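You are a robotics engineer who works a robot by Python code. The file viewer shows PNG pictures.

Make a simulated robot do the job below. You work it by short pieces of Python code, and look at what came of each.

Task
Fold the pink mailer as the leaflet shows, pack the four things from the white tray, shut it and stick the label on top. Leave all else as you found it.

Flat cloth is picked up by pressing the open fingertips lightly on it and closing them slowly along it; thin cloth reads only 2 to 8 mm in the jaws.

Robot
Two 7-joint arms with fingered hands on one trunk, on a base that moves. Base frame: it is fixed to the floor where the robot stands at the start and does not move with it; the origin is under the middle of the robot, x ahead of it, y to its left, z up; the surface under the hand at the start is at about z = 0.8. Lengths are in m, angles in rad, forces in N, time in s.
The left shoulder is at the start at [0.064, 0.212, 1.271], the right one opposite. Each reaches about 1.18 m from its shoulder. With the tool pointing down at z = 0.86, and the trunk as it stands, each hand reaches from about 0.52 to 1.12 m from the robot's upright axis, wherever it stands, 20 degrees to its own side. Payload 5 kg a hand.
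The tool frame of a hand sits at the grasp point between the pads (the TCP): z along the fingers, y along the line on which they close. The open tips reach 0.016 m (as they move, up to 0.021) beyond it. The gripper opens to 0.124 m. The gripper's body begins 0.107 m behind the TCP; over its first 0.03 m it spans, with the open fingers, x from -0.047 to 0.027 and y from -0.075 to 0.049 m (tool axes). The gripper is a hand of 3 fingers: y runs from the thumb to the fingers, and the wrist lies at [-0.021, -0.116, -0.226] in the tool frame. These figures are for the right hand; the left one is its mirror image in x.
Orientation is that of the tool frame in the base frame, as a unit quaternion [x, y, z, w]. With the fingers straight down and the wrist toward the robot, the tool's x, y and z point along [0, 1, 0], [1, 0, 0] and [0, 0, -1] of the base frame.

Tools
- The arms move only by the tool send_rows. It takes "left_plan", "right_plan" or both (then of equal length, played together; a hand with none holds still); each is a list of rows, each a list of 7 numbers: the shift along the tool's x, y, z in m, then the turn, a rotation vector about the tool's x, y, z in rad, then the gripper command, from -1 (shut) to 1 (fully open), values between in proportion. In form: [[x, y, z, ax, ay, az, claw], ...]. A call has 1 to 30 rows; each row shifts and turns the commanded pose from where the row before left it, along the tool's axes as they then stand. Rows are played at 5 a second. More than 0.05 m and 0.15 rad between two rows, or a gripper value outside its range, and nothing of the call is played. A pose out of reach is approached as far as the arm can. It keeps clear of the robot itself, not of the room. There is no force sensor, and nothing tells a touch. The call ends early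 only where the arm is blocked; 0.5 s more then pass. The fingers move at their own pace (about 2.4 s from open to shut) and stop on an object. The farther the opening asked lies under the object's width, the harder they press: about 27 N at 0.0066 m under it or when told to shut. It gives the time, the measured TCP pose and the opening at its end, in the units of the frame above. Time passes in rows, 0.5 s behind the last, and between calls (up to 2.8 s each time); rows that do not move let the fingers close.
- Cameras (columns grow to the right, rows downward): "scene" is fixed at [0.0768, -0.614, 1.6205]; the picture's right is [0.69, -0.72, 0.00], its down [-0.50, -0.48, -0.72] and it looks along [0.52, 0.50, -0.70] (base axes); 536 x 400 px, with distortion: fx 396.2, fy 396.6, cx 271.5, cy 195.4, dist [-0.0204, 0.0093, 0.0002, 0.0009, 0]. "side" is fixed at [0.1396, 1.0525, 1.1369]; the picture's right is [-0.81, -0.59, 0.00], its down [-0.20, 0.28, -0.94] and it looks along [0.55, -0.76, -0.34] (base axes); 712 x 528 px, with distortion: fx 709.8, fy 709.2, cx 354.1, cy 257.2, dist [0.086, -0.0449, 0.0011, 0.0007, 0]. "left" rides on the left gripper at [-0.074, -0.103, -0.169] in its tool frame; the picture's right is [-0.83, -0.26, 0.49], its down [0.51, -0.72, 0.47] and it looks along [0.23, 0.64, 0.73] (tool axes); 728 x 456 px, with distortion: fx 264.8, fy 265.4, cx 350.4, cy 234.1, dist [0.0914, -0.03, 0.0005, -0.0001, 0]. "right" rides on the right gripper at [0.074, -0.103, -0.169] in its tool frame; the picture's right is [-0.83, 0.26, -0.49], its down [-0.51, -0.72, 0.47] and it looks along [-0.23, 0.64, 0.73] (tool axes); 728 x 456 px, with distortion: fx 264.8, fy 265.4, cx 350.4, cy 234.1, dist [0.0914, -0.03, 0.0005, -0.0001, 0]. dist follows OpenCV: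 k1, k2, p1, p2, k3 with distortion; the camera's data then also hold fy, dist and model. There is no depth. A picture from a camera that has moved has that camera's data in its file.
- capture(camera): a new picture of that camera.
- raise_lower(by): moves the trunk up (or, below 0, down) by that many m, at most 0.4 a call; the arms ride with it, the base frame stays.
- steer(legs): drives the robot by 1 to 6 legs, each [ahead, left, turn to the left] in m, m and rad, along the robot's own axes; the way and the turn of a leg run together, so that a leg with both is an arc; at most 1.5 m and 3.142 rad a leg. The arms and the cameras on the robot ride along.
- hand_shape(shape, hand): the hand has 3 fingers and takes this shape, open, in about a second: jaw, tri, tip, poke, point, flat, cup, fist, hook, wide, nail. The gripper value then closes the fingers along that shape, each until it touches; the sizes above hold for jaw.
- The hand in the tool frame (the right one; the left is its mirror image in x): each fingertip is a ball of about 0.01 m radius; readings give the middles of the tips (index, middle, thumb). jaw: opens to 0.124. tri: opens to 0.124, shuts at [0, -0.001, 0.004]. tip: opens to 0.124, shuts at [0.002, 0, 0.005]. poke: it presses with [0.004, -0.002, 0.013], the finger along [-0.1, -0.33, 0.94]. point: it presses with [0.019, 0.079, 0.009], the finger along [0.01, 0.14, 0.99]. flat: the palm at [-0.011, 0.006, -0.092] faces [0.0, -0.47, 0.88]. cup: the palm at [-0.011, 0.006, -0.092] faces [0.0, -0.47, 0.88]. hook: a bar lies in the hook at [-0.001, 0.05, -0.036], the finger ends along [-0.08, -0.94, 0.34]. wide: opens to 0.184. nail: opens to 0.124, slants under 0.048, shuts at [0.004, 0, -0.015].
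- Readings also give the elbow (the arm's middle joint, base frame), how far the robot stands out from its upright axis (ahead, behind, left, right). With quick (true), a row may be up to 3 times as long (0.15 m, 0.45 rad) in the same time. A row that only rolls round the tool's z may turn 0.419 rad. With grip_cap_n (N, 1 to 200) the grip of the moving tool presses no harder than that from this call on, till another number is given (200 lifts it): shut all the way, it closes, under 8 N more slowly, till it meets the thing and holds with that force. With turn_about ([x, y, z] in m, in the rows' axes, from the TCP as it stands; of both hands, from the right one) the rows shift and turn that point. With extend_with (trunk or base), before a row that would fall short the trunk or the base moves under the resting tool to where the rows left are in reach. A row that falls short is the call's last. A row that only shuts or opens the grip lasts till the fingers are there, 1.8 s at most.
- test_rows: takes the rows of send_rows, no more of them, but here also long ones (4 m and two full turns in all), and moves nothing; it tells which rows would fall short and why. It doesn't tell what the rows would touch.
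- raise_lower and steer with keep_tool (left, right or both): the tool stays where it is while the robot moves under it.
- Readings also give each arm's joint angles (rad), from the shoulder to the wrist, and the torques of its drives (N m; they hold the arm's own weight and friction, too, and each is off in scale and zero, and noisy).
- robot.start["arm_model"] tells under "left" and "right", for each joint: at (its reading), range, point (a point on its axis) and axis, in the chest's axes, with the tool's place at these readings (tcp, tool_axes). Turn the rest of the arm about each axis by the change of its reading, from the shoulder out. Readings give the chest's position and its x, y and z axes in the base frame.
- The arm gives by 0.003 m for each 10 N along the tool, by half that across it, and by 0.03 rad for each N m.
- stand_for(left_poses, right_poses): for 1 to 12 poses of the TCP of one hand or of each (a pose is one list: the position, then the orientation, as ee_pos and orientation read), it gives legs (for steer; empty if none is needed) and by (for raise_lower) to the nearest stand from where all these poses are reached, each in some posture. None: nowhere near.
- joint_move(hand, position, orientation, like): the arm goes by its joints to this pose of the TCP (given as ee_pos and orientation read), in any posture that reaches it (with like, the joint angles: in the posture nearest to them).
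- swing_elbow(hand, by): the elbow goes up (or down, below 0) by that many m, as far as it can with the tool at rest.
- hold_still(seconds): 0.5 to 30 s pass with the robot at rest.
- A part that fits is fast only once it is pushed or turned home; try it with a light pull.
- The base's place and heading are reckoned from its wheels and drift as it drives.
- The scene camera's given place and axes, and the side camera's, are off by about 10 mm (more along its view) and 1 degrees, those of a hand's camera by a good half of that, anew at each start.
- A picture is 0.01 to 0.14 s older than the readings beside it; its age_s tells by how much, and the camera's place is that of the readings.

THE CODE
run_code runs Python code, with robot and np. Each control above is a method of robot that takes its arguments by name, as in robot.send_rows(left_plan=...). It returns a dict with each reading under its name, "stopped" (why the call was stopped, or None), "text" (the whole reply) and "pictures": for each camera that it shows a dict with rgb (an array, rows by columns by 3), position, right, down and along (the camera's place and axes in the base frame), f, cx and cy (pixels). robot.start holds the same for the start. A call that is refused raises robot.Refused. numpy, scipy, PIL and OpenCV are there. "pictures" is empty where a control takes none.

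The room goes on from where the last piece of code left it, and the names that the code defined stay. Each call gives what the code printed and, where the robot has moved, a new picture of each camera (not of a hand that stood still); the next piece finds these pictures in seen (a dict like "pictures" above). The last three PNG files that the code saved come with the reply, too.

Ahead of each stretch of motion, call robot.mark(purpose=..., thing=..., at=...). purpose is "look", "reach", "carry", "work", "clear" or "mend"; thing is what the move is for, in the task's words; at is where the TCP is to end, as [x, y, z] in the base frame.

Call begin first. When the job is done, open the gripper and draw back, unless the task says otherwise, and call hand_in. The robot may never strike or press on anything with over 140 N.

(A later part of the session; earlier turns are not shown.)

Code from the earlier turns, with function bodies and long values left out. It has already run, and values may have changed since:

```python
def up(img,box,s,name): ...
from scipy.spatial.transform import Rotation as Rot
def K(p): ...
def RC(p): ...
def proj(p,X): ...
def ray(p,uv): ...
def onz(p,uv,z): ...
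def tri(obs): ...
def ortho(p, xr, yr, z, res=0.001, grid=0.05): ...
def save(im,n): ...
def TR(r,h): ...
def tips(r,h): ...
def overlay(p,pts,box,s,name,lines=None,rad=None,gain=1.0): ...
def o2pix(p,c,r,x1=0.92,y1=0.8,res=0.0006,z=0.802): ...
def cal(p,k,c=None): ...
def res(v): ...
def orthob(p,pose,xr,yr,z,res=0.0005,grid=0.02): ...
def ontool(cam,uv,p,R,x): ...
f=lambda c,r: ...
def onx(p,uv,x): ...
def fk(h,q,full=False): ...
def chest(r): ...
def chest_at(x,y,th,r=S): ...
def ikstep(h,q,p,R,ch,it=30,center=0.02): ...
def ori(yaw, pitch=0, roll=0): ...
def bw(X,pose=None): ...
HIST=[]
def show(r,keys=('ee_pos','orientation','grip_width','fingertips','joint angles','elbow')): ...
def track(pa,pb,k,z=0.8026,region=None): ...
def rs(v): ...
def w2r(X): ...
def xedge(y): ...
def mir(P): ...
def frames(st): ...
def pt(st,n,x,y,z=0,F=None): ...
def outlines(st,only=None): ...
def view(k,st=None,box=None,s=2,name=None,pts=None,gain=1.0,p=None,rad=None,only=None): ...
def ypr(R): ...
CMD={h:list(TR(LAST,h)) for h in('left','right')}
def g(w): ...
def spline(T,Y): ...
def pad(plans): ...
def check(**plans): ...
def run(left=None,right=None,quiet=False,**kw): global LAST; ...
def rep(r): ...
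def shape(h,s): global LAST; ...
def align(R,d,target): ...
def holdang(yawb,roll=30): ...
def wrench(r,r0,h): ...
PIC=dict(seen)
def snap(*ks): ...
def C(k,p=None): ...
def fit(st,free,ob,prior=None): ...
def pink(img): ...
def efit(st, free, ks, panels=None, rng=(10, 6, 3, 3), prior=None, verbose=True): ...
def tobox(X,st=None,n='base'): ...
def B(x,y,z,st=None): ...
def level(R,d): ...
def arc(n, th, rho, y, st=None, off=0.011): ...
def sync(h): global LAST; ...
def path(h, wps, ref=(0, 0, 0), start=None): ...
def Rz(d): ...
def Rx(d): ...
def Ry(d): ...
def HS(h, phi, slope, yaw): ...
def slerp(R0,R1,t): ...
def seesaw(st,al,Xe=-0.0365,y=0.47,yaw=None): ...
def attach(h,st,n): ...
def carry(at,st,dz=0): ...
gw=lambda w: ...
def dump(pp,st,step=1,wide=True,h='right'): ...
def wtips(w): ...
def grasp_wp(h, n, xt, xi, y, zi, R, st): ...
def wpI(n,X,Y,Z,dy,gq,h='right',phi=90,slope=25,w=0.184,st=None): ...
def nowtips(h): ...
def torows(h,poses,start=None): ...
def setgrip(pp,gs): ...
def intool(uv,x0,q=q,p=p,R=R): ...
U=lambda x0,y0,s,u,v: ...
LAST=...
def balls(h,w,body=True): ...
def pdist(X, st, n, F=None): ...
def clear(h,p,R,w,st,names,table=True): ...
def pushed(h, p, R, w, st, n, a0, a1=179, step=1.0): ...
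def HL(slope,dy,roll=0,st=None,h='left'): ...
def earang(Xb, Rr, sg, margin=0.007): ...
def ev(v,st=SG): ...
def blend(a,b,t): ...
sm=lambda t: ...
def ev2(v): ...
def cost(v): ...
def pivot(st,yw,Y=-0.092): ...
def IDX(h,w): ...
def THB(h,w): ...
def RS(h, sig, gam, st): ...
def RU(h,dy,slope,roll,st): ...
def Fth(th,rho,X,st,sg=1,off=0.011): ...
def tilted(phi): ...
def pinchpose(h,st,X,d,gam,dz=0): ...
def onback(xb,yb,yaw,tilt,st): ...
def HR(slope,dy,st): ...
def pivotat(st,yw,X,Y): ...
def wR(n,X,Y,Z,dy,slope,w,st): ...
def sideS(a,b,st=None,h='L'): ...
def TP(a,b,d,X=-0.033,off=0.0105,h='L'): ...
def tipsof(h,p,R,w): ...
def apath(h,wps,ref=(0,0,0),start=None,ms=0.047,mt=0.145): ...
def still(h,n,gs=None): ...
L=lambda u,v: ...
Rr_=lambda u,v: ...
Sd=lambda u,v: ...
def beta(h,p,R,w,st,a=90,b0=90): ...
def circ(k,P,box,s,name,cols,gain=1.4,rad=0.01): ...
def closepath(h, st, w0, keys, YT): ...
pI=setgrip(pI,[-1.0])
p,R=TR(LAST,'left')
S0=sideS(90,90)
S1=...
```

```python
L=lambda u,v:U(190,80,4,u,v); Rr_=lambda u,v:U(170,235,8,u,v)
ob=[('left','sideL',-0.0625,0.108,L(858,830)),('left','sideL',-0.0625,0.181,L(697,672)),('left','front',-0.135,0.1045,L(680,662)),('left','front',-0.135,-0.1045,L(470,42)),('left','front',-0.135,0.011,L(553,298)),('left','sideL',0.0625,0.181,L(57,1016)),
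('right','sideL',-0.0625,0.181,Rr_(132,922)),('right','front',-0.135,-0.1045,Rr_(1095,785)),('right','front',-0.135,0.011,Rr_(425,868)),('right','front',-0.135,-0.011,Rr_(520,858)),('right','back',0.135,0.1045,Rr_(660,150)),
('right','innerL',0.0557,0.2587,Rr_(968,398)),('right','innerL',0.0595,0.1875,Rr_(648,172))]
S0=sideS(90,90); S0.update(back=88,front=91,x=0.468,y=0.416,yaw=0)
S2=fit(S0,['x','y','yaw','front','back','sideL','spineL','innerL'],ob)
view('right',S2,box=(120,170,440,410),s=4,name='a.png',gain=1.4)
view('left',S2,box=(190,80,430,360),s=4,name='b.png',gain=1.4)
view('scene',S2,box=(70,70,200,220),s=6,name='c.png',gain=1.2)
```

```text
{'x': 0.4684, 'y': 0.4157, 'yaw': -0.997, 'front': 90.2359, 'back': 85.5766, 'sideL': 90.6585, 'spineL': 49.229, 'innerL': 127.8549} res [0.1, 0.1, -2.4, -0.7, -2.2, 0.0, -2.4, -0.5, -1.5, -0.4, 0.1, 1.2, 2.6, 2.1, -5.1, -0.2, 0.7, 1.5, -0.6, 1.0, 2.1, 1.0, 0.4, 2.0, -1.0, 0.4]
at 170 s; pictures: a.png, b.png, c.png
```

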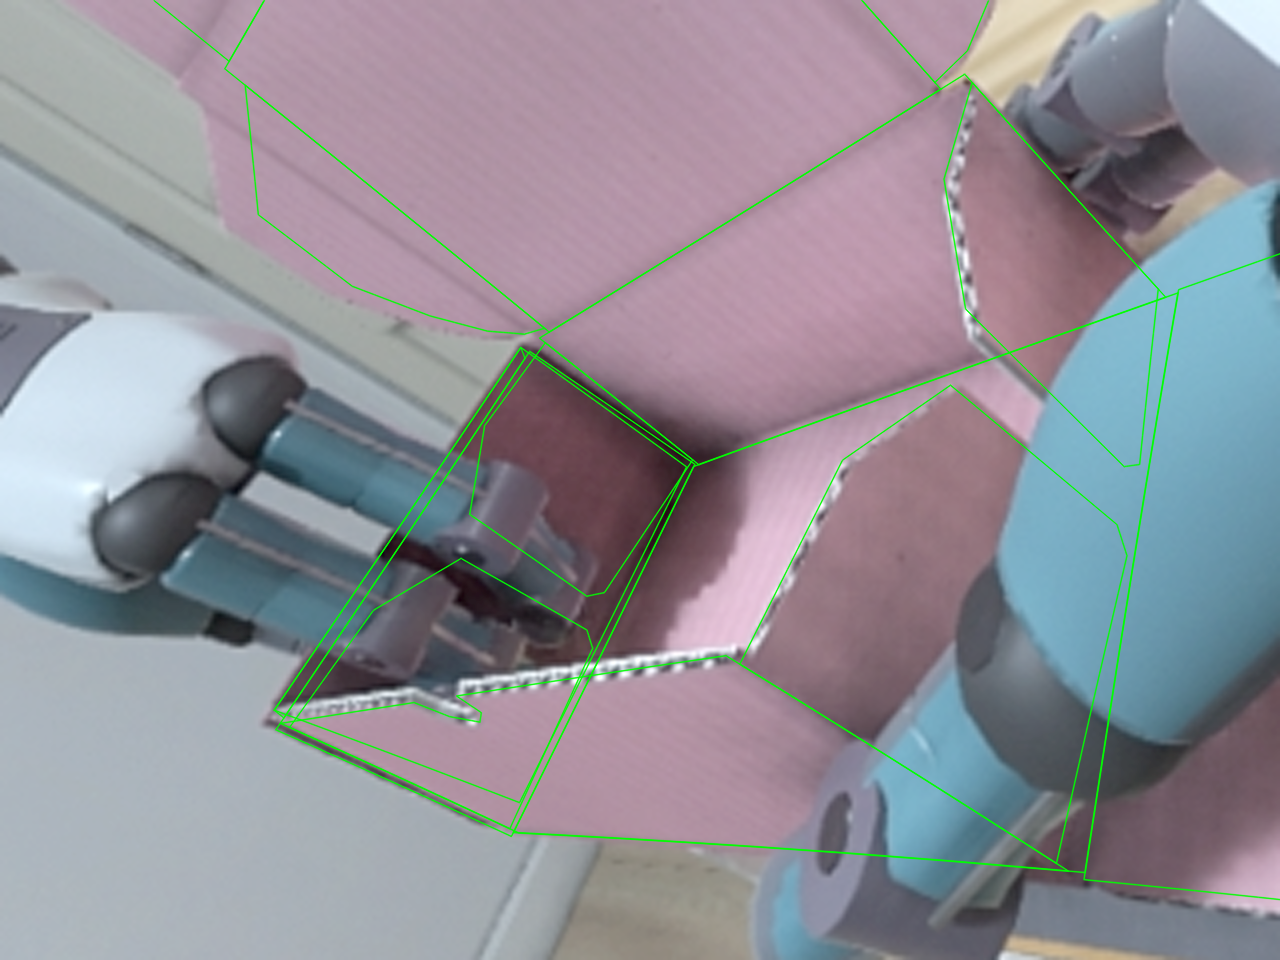

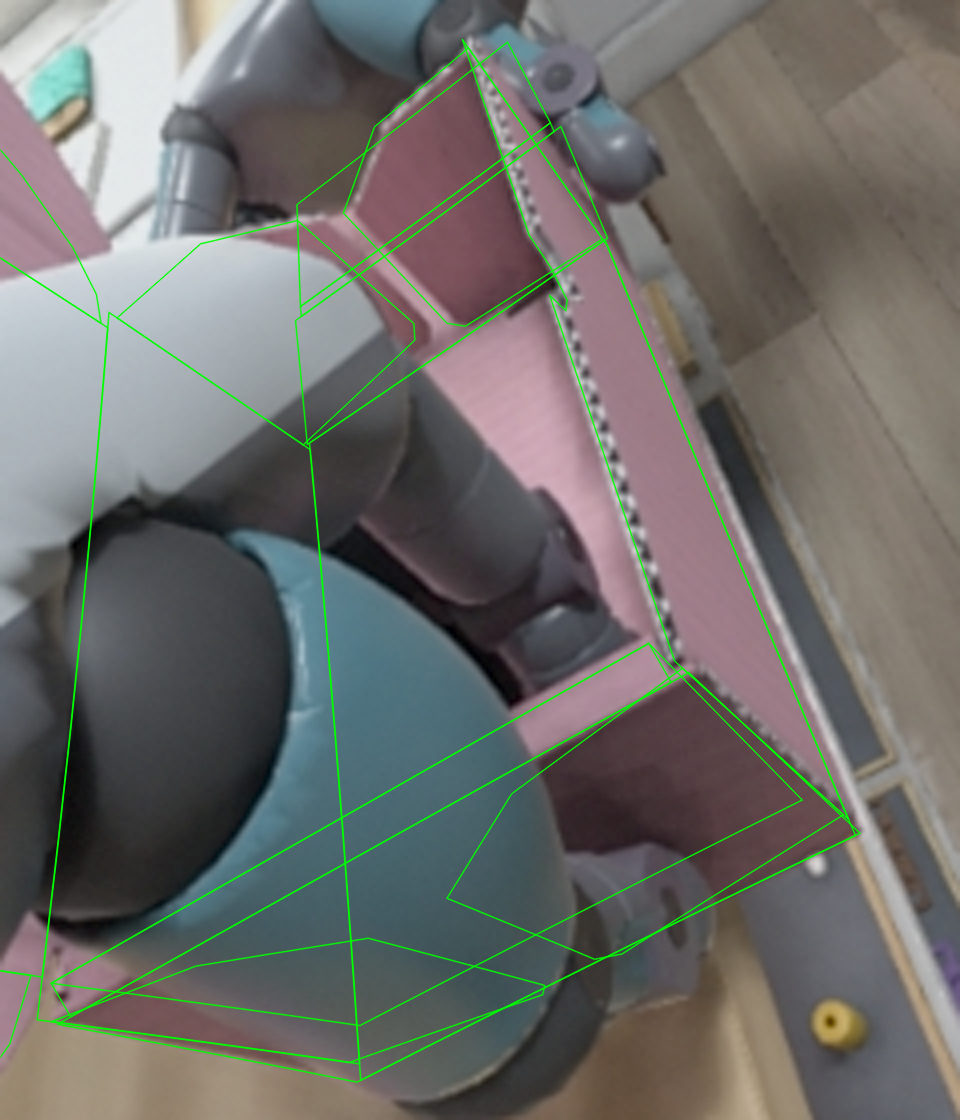

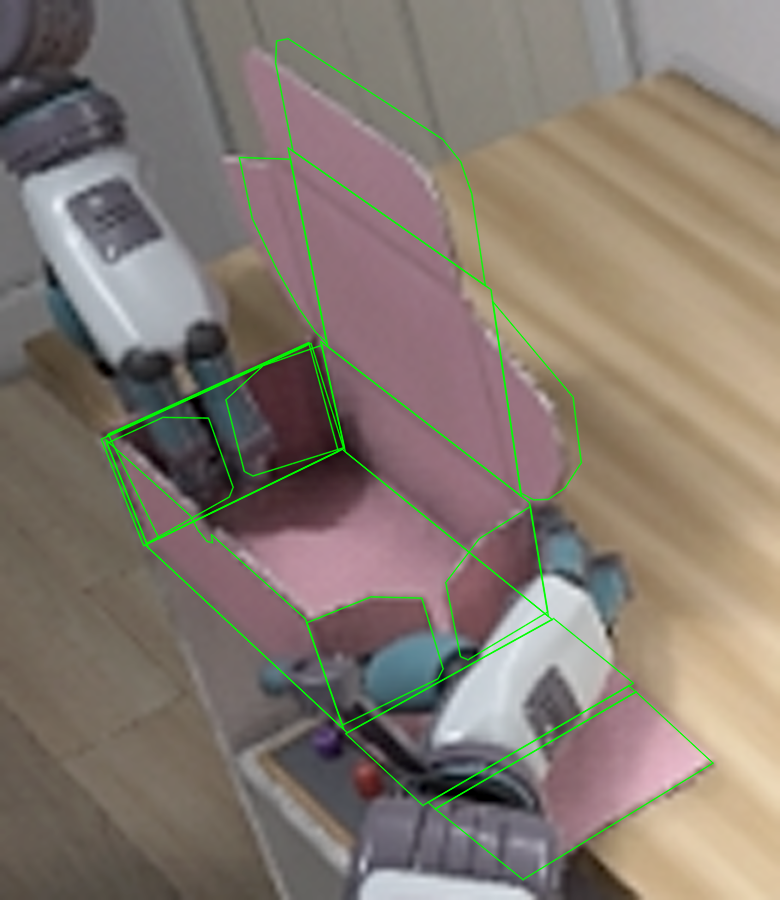

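```python
SG=dict(S2); SG.update(spineL=90,innerL=90,sideL=90); ST=dict(SG)
PL0=PIC['left']; PR0=PIC['right']; KEEP=(CMD['left'][0].copy(),CMD['left'][1].copy())
ref=np.array([0,0,0.003]); c0=CMD['left'][0]+CMD['left'][1]@ref
pJ=apath('left',[(5,c0+[0,0,-0.009],Rx(7)@CMD['left'][1])],ref=ref)
print(np.round(pJ[-1][1][:,1],3),np.round(RS('left',98,0,SG)[:,1],3))
print(clear('left',pJ[-1][0],pJ[-1][1],0.005,SG,['sideL','spineL','dustL','lid','front','base'],False))
```

```text
[ 0.012 -0.99  -0.139] [-0.017 -0.99  -0.139]
{'sideL': (-0.0026, 't2'), 'spineL': (0.0055, 't1'), 'dustL': (0.0567, 'wrist'), 'lid': (0.0573, 'palm'), 'front': (0.016, 'i0'), 'base': (0.0053, 'i2')}
at 170 s; pictures: none, as the robot has not moved
```

```python
robot.mark(purpose='work',thing='tabs of the left inner wall',at=[float(v) for v in pJ[-1][0]])
r=run(left=pJ,grip_cap_n=12)
snap()
view('right',None,box=(170,235,330,375),s=8,name='a.png',gain=1.7)
view('left',None,box=(290,190,430,340),s=7,name='b.png',gain=1.4)
view('scene',None,box=(70,110,180,210),s=9,name='c.png',gain=1.4)
```

```text
t 171.4 chest [-0.1349, 0.3474, 1.2793]
left wide pos [0.4442 0.5187 0.8283] ypr [-89.3  -7.9   0.2] dev mm [-0.5  0.   4.1] deg [-0.09 -0.08 -0.01] w 0.011
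   tips [[-0.0086, 0.0113, 0.0029], [0.0151, 0.0129, 0.0025], [0.0009, -0.0138, 0.0029]] world [[0.4357, 0.5078, 0.8238], [0.4595, 0.5064, 0.8241], [0.4449, 0.5328, 0.8273]]
   q [1.009, 0.721, -0.66, 1.836, 1.306, -1.489, -0.827] tau [25.84, 18.26, 10.7, 6.61, 0.44, 0.4, -0.01] elbow [0.119, 0.8582, 0.9721]
right wide pos [0.4669 0.3294 0.8345] ypr [-0.  -0.  76.1] dev mm [-0.5  0.4  0.9] deg [ 0.11  0.   -0.12] w 0.1342
   tips [[0.0076, 0.0781, 0.0003], [-0.0159, 0.0752, 0.0027], [0.0005, -0.0776, -0.0007]] world [[0.545, 0.3315, 0.8418], [0.5421, 0.3282, 0.8184], [0.3893, 0.3288, 0.8352]]
   q [1.054, 0.892, -1.269, 1.827, 1.208, 0.096, 1.119] tau [27.28, 10.7, 10.77, 10.68, 0.23, 2.41, -0.72] elbow [0.084, -0.2171, 1.016]
at 171 s; pictures: scene, left, side, a.png, b.png, c.png
```

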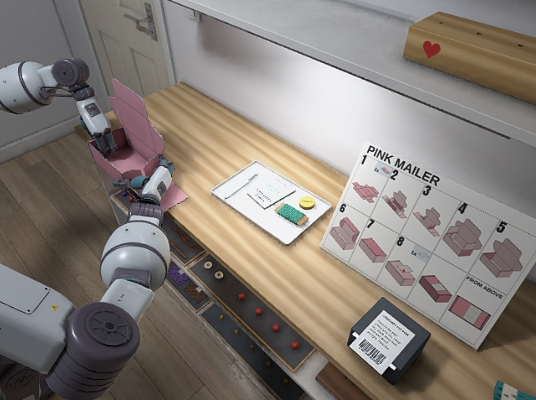

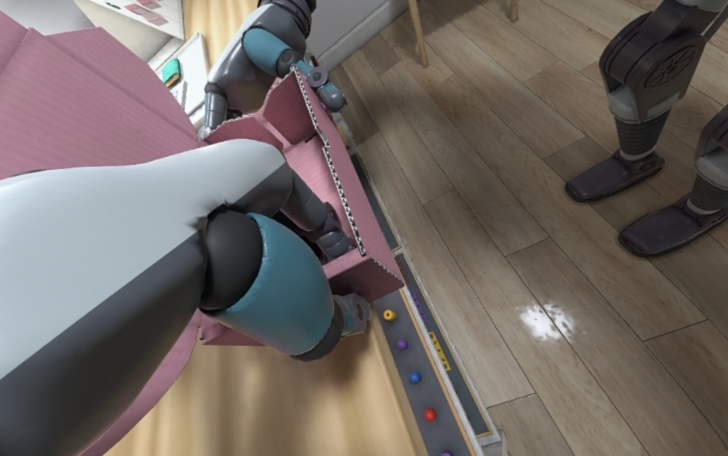

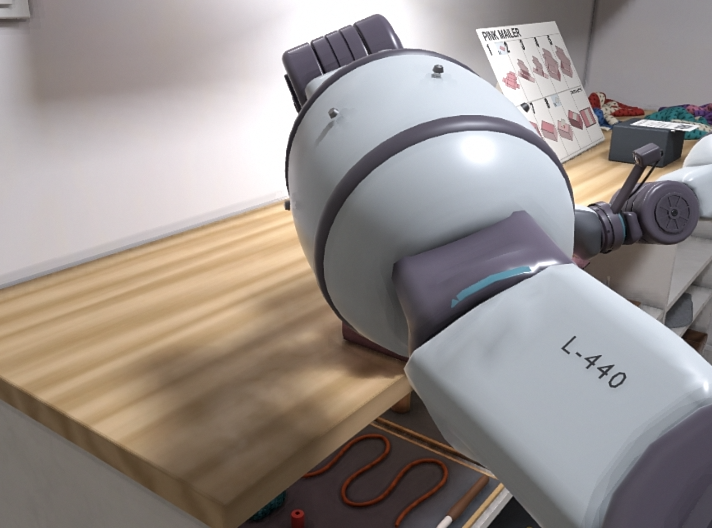

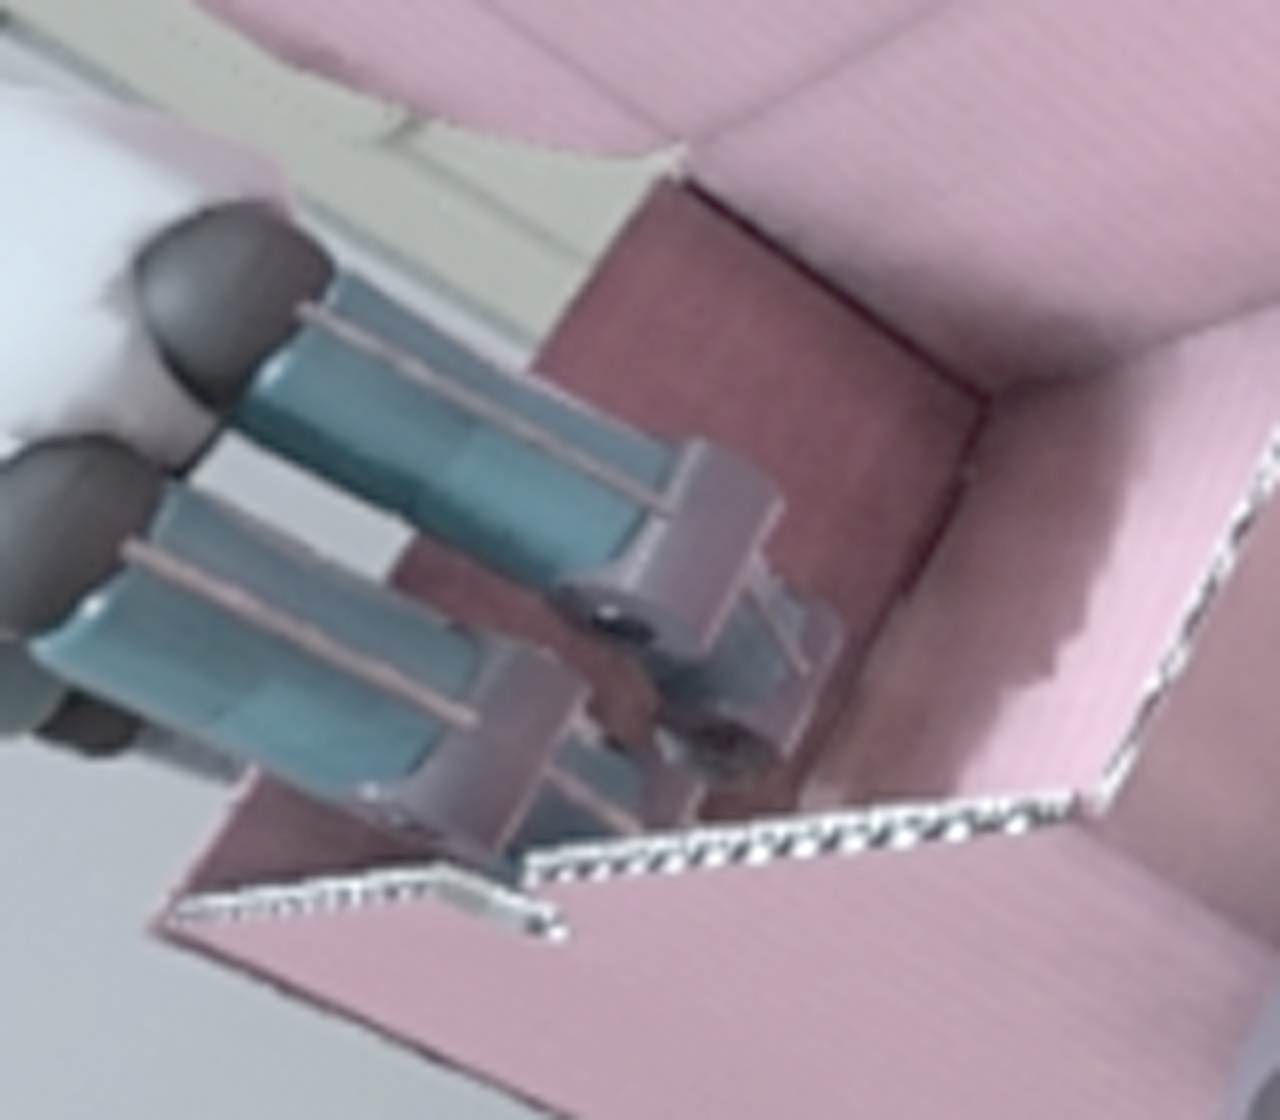

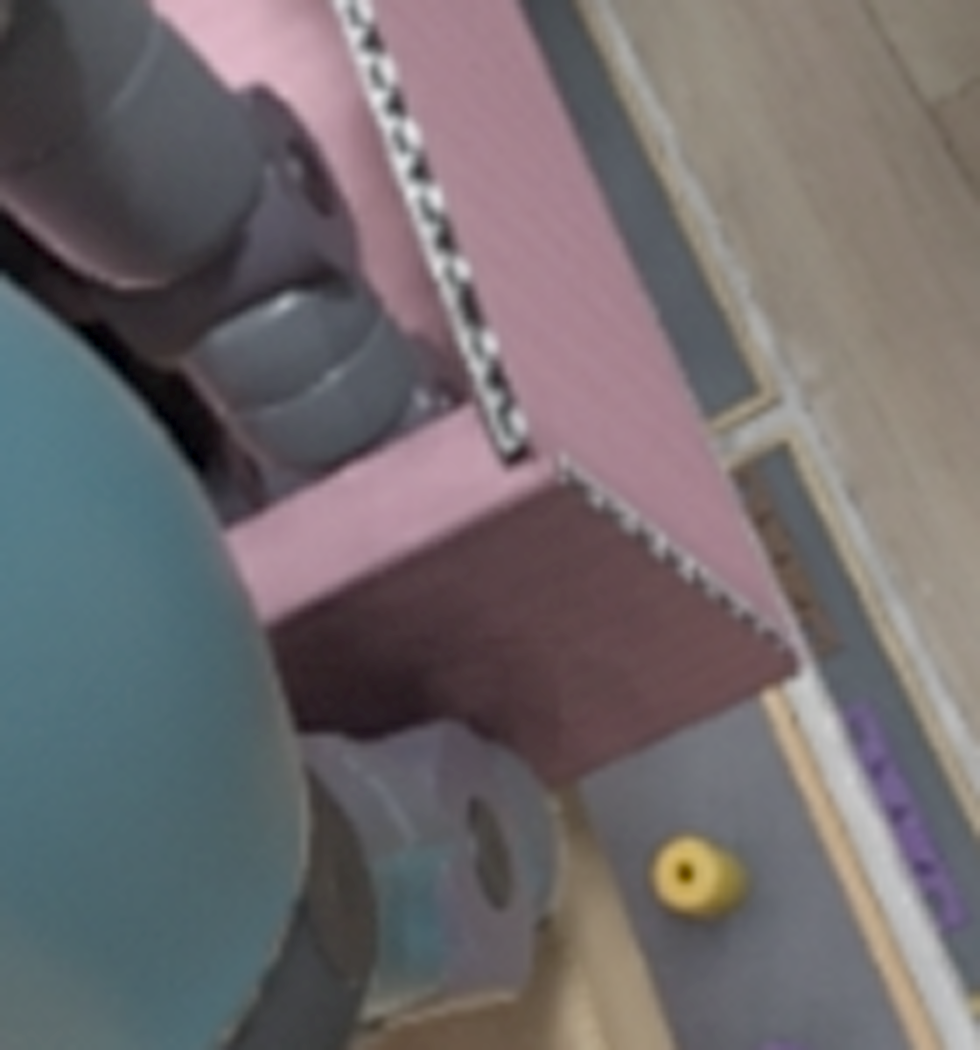

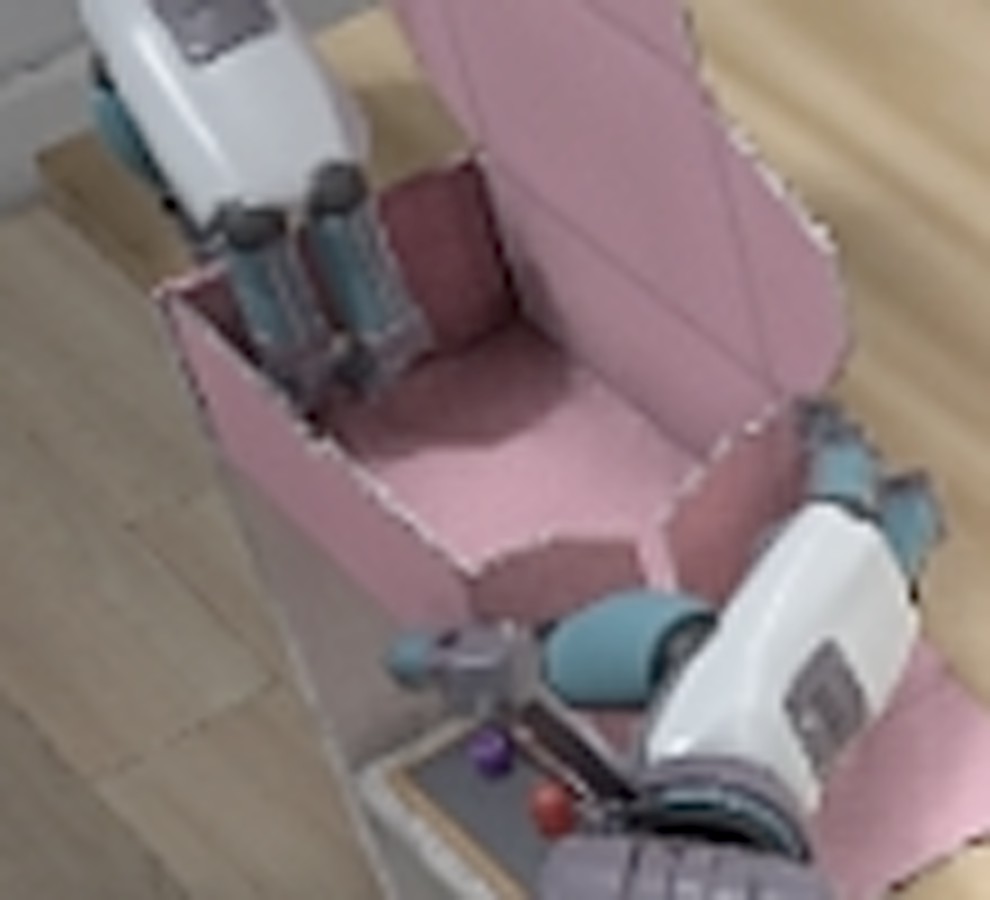

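```python
SG.update(ebR=84,efR=86,lid=1)
print('table edge X at right inner', tobox(np.array([[xedge(0.18),0.18,0.8]]),SG,'base'))
pp,RP=pinchpose('right',SG,-0.041,0.046,45)
R0=CMD['right'][1]
def mid(Ra,Rb,t): return Rot.from_rotvec(Rot.from_matrix(Rb@Ra.T).as_rotvec()*t).as_matrix()@Ra
wp=[(3,B(-0.002,-0.128,0.044,SG),R0,gw(0.148)),(4,B(-0.055,-0.20,0.058,SG),mid(R0,RP,0.27),gw(0.11)),(5,B(-0.105,-0.262,0.025,SG),mid(R0,RP,0.72),gw(0.06)),
    (4,pp-RP[:,2]*0.045,RP,gw(0.04))]
pR=apath('right',wp); pR=setgrip(pR,[gw(0.148)]*3+[x[2] for x in pR[3:]])
for p,R,gr in pR:
    w=(gr+1)/2*0.184
    c=clear('right',p,R,w,SG,['sideR','innerR','dustR','front','back','efR','ebR']); k=sorted(c,key=lambda a:c[a][0])[:3]
    print(np.round(tobox(p[None],SG,'base')[0],3),round(w,3),[(a,c[a]) for a in k])
print(clear('right',pp,RP,0.04,SG,['sideR','innerR']),clear('right',pp,RP,0.0,SG,['sideR']))
check(right=pR+apath('right',[(3,pp,RP)],start=pR[-1]))
```

```text
table edge X at right inner [[-0.02335967 -0.23611029 -0.00125   ]]
[ 0.    -0.097  0.035] 0.148 [('back', (0.0057, 'i2')), ('ebR', (0.0057, 'i2')), ('front', (0.0069, 't2'))]
[-0.001 -0.113  0.039] 0.148 [('back', (0.0086, 'i2')), ('ebR', (0.0086, 'i2')), ('table', (0.0158, 'm2'))]
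[-0.002 -0.128  0.043] 0.148 [('back', (0.0183, 'i2')), ('ebR', (0.0183, 'i2')), ('table', (0.0196, 'm2'))]
[-0.007 -0.143  0.047] 0.145 [('dustR', (0.0225, 'i2')), ('table', (0.0252, 'm2')), ('sideR', (0.0262, 'm2'))]
[-0.017 -0.158  0.05 ] 0.138 [('dustR', (0.0255, 'i2')), ('sideR', (0.0323, 'm2')), ('table', (0.0341, 'm2'))]
[-0.03  -0.173  0.054] 0.129 [('dustR', (0.0364, 'i2')), ('sideR', (0.042, 'm2')), ('innerR', (0.043, 'm2'))]
[-0.044 -0.187  0.056] 0.119 [('sideR', (0.0472, 't2')), ('innerR', (0.0499, 't2')), ('table', (0.0526, 'm2'))]
[-0.055 -0.2    0.057] 0.11 [('sideR', (0.0495, 't2')), ('innerR', (0.0511, 't2')), ('table', (0.0593, 'm2'))]
[-0.065 -0.213  0.056] 0.102 [('innerR', (0.052, 't2')), ('sideR', (0.053, 't2')), ('table', (0.0623, 'm2'))]
[-0.076 -0.226  0.051] 0.093 [('innerR', (0.0532, 't2')), ('sideR', (0.0588, 't2')), ('table', (0.0622, 'm2'))]
[-0.087 -0.238  0.045] 0.084 [('innerR', (0.0549, 't2')), ('table', (0.0611, 'm2')), ('sideR', (0.0666, 't2'))]
[-0.096 -0.249  0.038] 0.075 [('innerR', (0.0531, 'm2')), ('table', (0.0618, 'm2')), ('sideR', (0.0748, 't2'))]
[-0.103 -0.257  0.031] 0.067 [('innerR', (0.049, 'm2')), ('table', (0.0633, 'm2')), ('sideR', (0.0811, 't2'))]
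[-0.105 -0.262  0.024] 0.06 [('innerR', (0.0466, 'm2')), ('table', (0.064, 'm2')), ('sideR', (0.0837, 't2'))]
[-0.101 -0.264  0.018] 0.054 [('innerR', (0.0422, 'm2')), ('table', (0.0605, 'm2')), ('sideR', (0.0818, 't2'))]
[-0.091 -0.266  0.01 ] 0.048 [('innerR', (0.0349, 'm2')), ('table', (0.0526, 'm2')), ('sideR', (0.0792, 't2'))]
[-0.081 -0.267  0.004] 0.043 [('innerR', (0.0271, 't2')), ('table', (0.0438, 'm2')), ('sideR', (0.0762, 'i2'))]
[-0.076 -0.268  0.   ] 0.04 [('innerR', (0.024, 'm2')), ('table', (0.0384, 'm2')), ('sideR', (0.0734, 'i2'))]
{'sideR': (0.0434, 'i2'), 'innerR': (0.019, 'i2'), 'table': (0.0076, 't2')} {'sideR': (0.0355, 'i2'), 'table': (0.0021, 'm2')}
right rows 21 max step 0.020 turn 0.140 ik err 0.0000 margin 0.54 elbow [-0.03 -0.2   0.94] q [ 0.62  0.83 -0.97  1.53  0.63  1.19  0.1 ]
every row is in reach
right fingertips at the last pose, as now bent (base frame): [[0.415, 0.186, 0.879], [0.433, 0.171, 0.876], [0.42, 0.18, 0.723]]
at 171 s; pictures: scene, side
```

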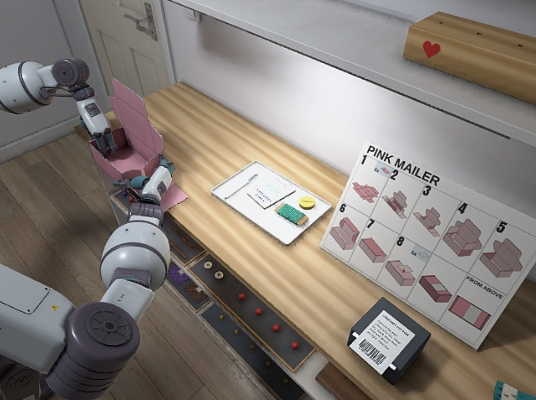

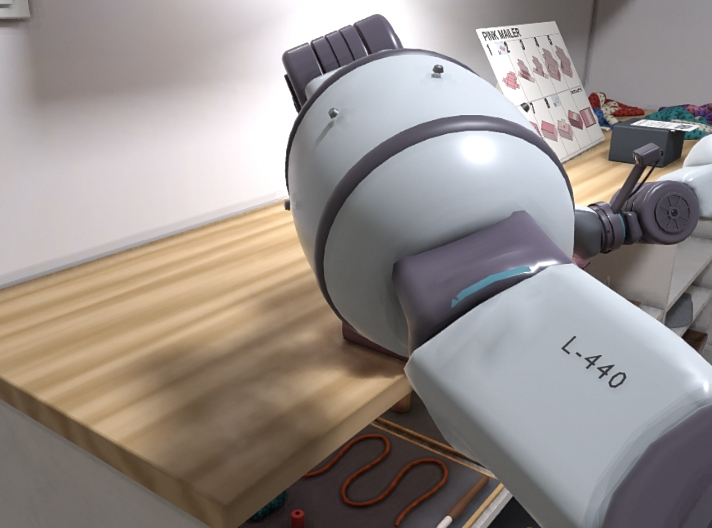

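```python
wp=[(3,B(-0.002,-0.128,0.044,SG),R0,gw(0.148)),(4,B(-0.048,-0.195,0.054,SG),mid(R0,RP,0.27),gw(0.11)),(5,B(-0.088,-0.256,0.022,SG),mid(R0,RP,0.72),gw(0.06)),
    (4,pp-RP[:,2]*0.040,RP,gw(0.04))]
pR=apath('right',wp); pR=setgrip(pR,[gw(0.148)]*3+[x[2] for x in pR[3:]])
print(min(min(v[0] for v in clear('right',p,R,(gr+1)/2*0.184,SG,['sideR','innerR','dustR']).values()) for p,R,gr in pR))
pL=apath('left',[(6,None,None),(5,c0+[0,0,-0.004],KEEP[1])],ref=ref); pL=setgrip(pL,[-1]*6+[gw(0.022)])
robot.mark(purpose='reach',thing='right side wall of the pink mailer',at=[float(v) for v in pp])
r=run(left=pL,right=pR,grip_cap_n=200)
snap()
view('right',SG,s=2,name='a.png',gain=1.2)
view('left',SG,box=(190,40,450,380),s=3,name='b.png',gain=1.4)
view('scene',None,box=(70,110,200,230),s=8,name='c.png',gain=1.4)
```

```text
0.0117
t 175.5 chest [-0.1344, 0.3481, 1.2781]
left wide pos [0.4457 0.5186 0.8288] ypr [-89.4  -1.1   0. ] dev mm [ 1.  -0.4 -0.4] deg [ 0.15 -0.   -0.12] w 0.0239
   tips [[-0.0086, 0.0202, 0.0045], [0.0164, 0.0206, 0.0052], [0.0001, -0.0221, 0.0027]] world [[0.4373, 0.4984, 0.8239], [0.4623, 0.4983, 0.8232], [0.4456, 0.5407, 0.8265]]
   q [0.962, 0.733, -0.599, 1.82, 1.4, -1.435, -0.894] tau [30.35, 19.35, 14.03, 9.59, 1.23, 0.89, -0.05] elbow [0.0985, 0.8666, 0.9704]
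right wide pos [0.3898 0.155  0.8011] ypr [44.1 90.2  0.3] dev mm [-1.8  2.6 -0.1] deg [0.36 0.02 0.05] w 0.0426
   tips [[0.0079, 0.0293, 0.0052], [-0.0152, 0.0297, 0.006], [0.0005, -0.0323, 0.0034]] world [[0.3881, 0.1641, 0.8305], [0.4047, 0.1481, 0.8308], [0.3919, 0.1579, 0.7688]]
   q [0.656, 0.916, -1.098, 1.566, 0.723, 1.278, 0.038] tau [16.39, 18.13, 7.18, 8.99, 0.49, 1.92, -0.3] elbow [-0.0301, -0.2234, 0.9648]
at 175 s; pictures: scene, right, left, side, a.png, b.png, c.png
```

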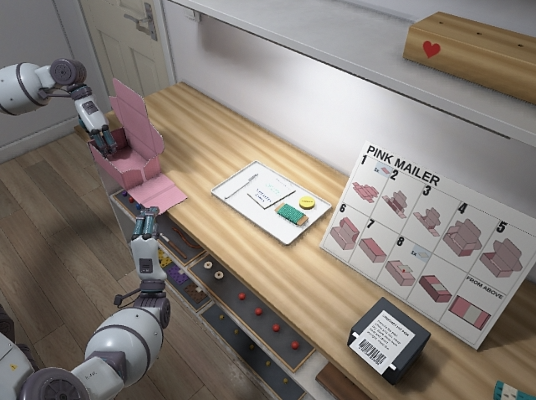

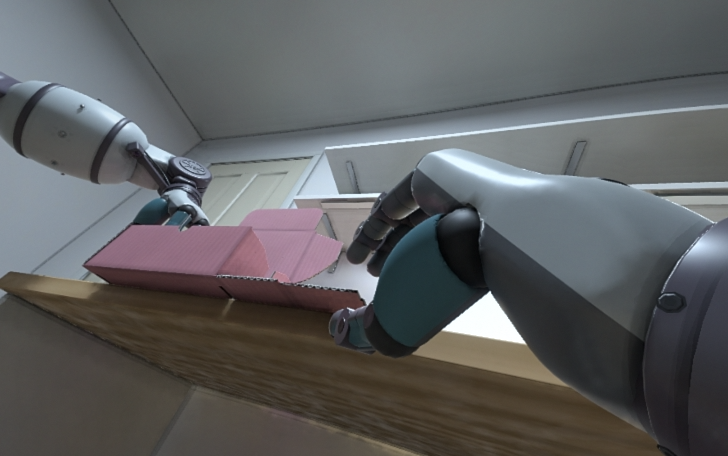

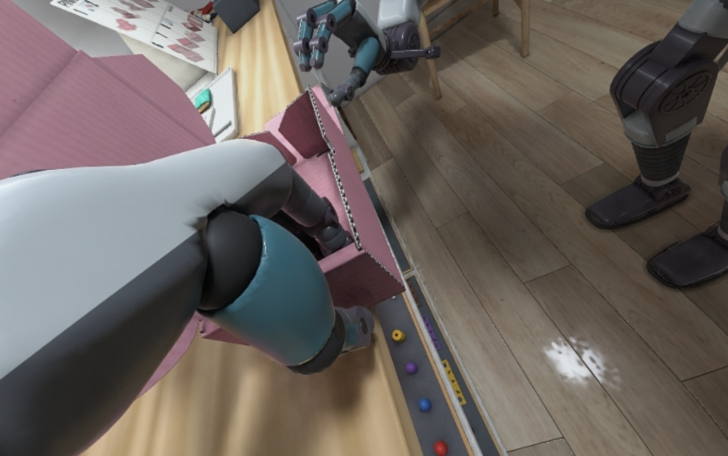

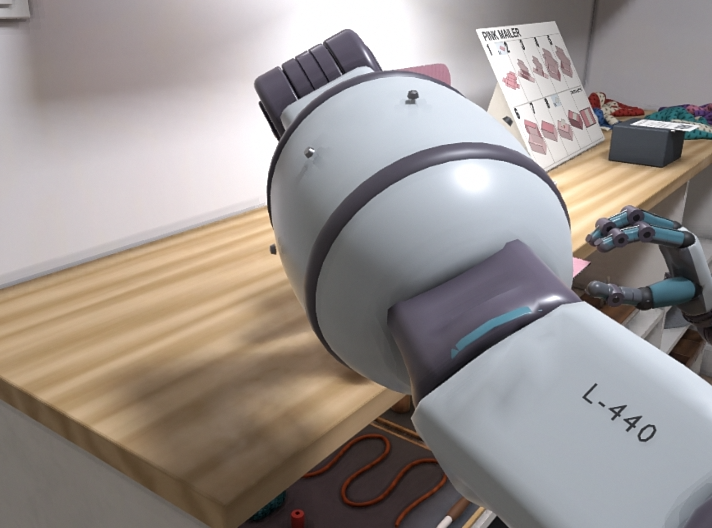

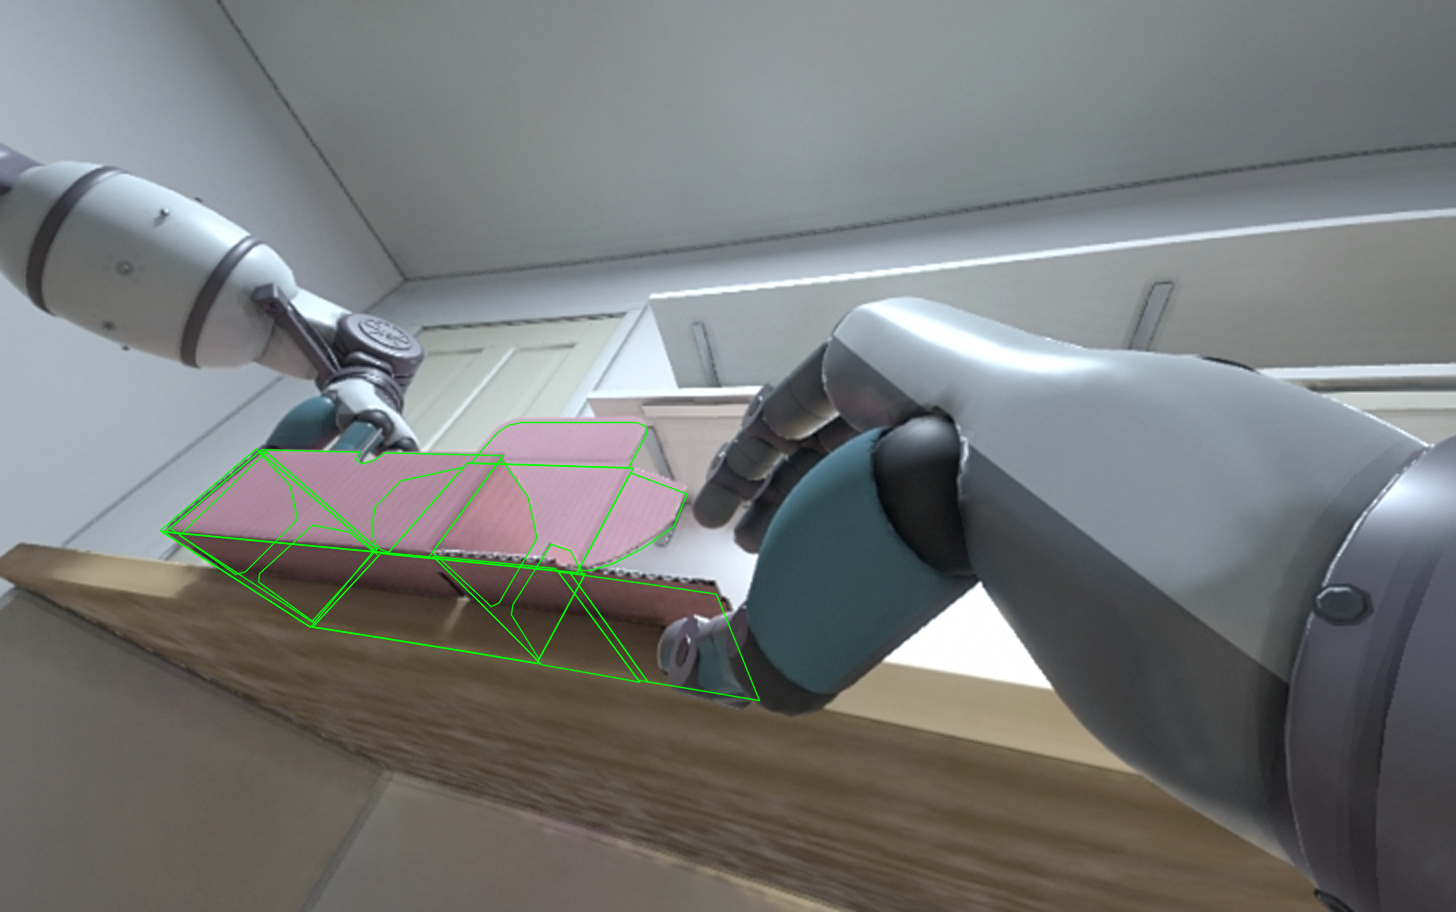

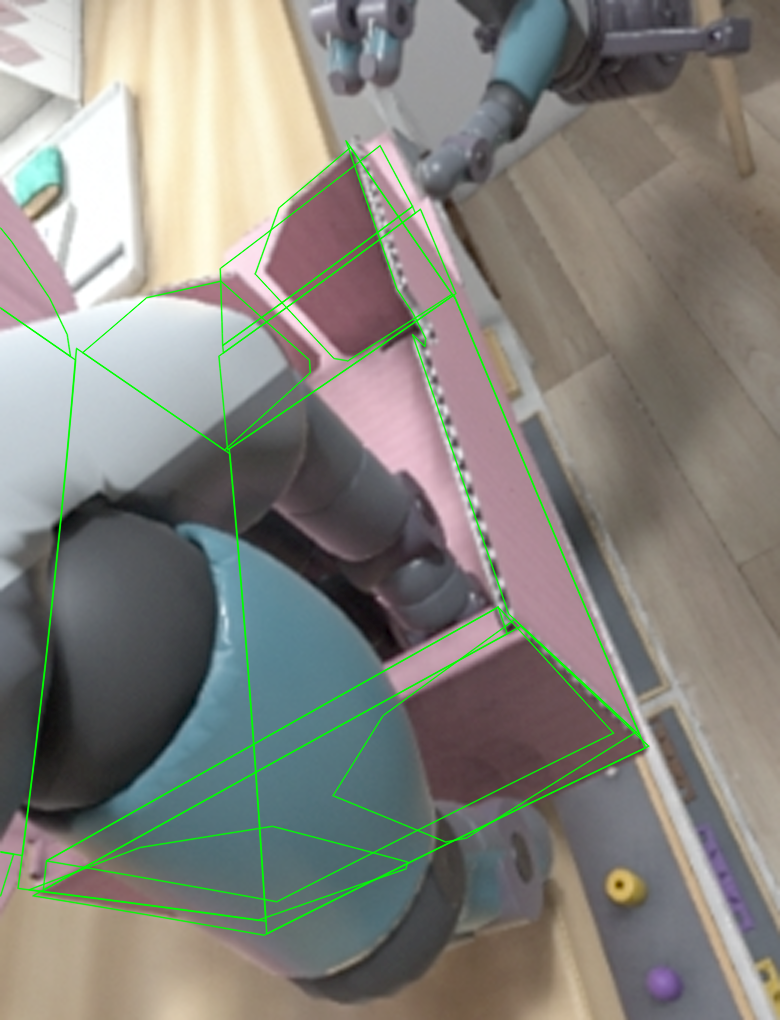

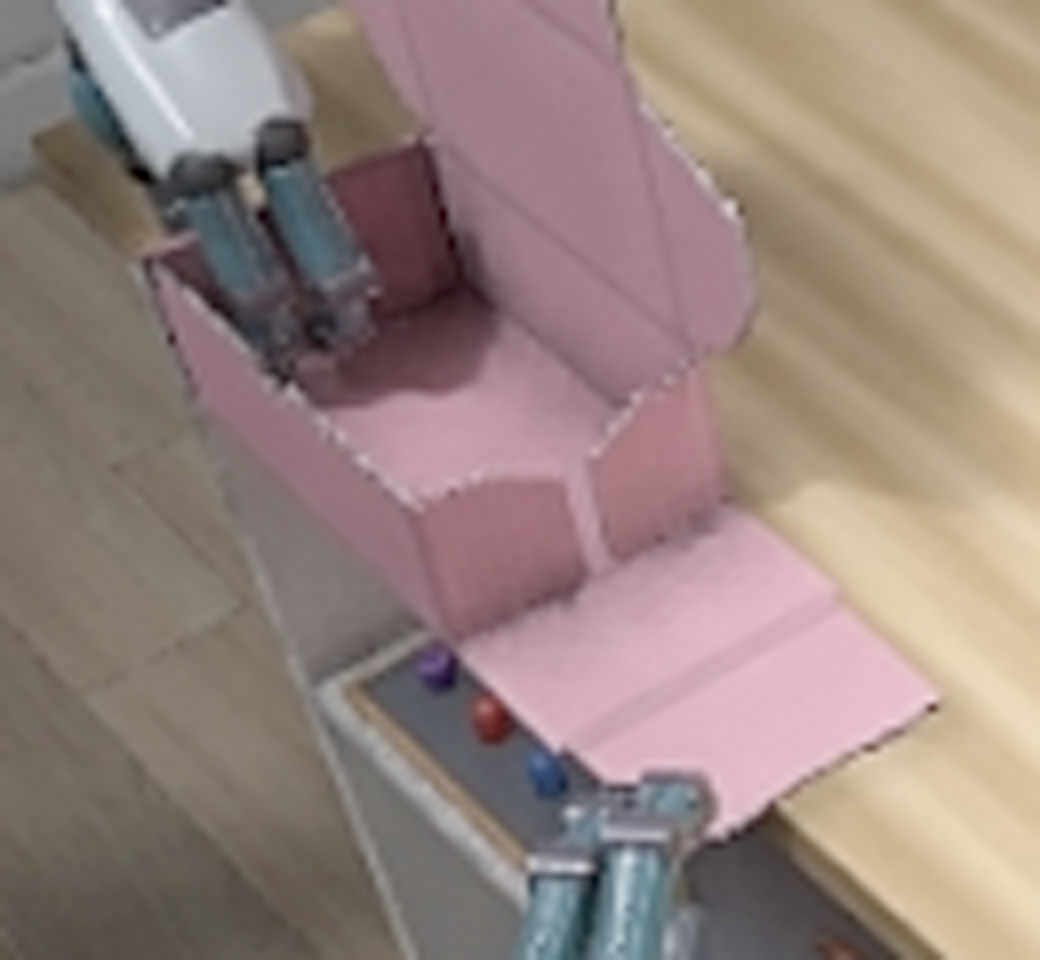

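```python
view('right',None,box=(70,200,270,320),s=7,name='a.png',gain=2.0)
S1=efit(SG,['x','y','yaw','back','lid','front','sideR','innerR'],['left','right','side','scene'],panels=['base','front','back','lid','tuck','dustL','dustR','sideR','innerR'])
view('right',S1,box=(70,190,400,360),s=4,name='b.png',gain=1.5)
view('scene',S1,box=(70,70,200,230),s=6,name='c.png',gain=1.2)
```

```text
{'x': 0.4653, 'y': 0.4127, 'yaw': -2.222, 'back': 87.8259, 'lid': -0.6275, 'front': 90.8049, 'sideR': 5.7905, 'innerR': -10.7433} n 550 med 0.58 {'le:base': 38, 'le:front': 37, 'le:lid': 2, 'le:tuck': 6, 'le:dustL': 3, 'le:dustR': 28, 'le:sideR': 12, 'le:innerR': 27, 'ri:base': 2, 'ri:front': 41, 'ri:tuck': 45, 'ri:dustR': 22, 'si:tuck': 17, 'si:dustL': 1, 'si:innerR': 12, 'sc:base': 38, 'sc:front': 50, 'sc:back': 12, 'sc:lid': 8, 'sc:tuck': 44, 'sc:dustL': 26, 'sc:dustR': 29, 'sc:sideR': 22, 'sc:innerR': 28}
at 175 s; pictures: a.png, b.png, c.png
```

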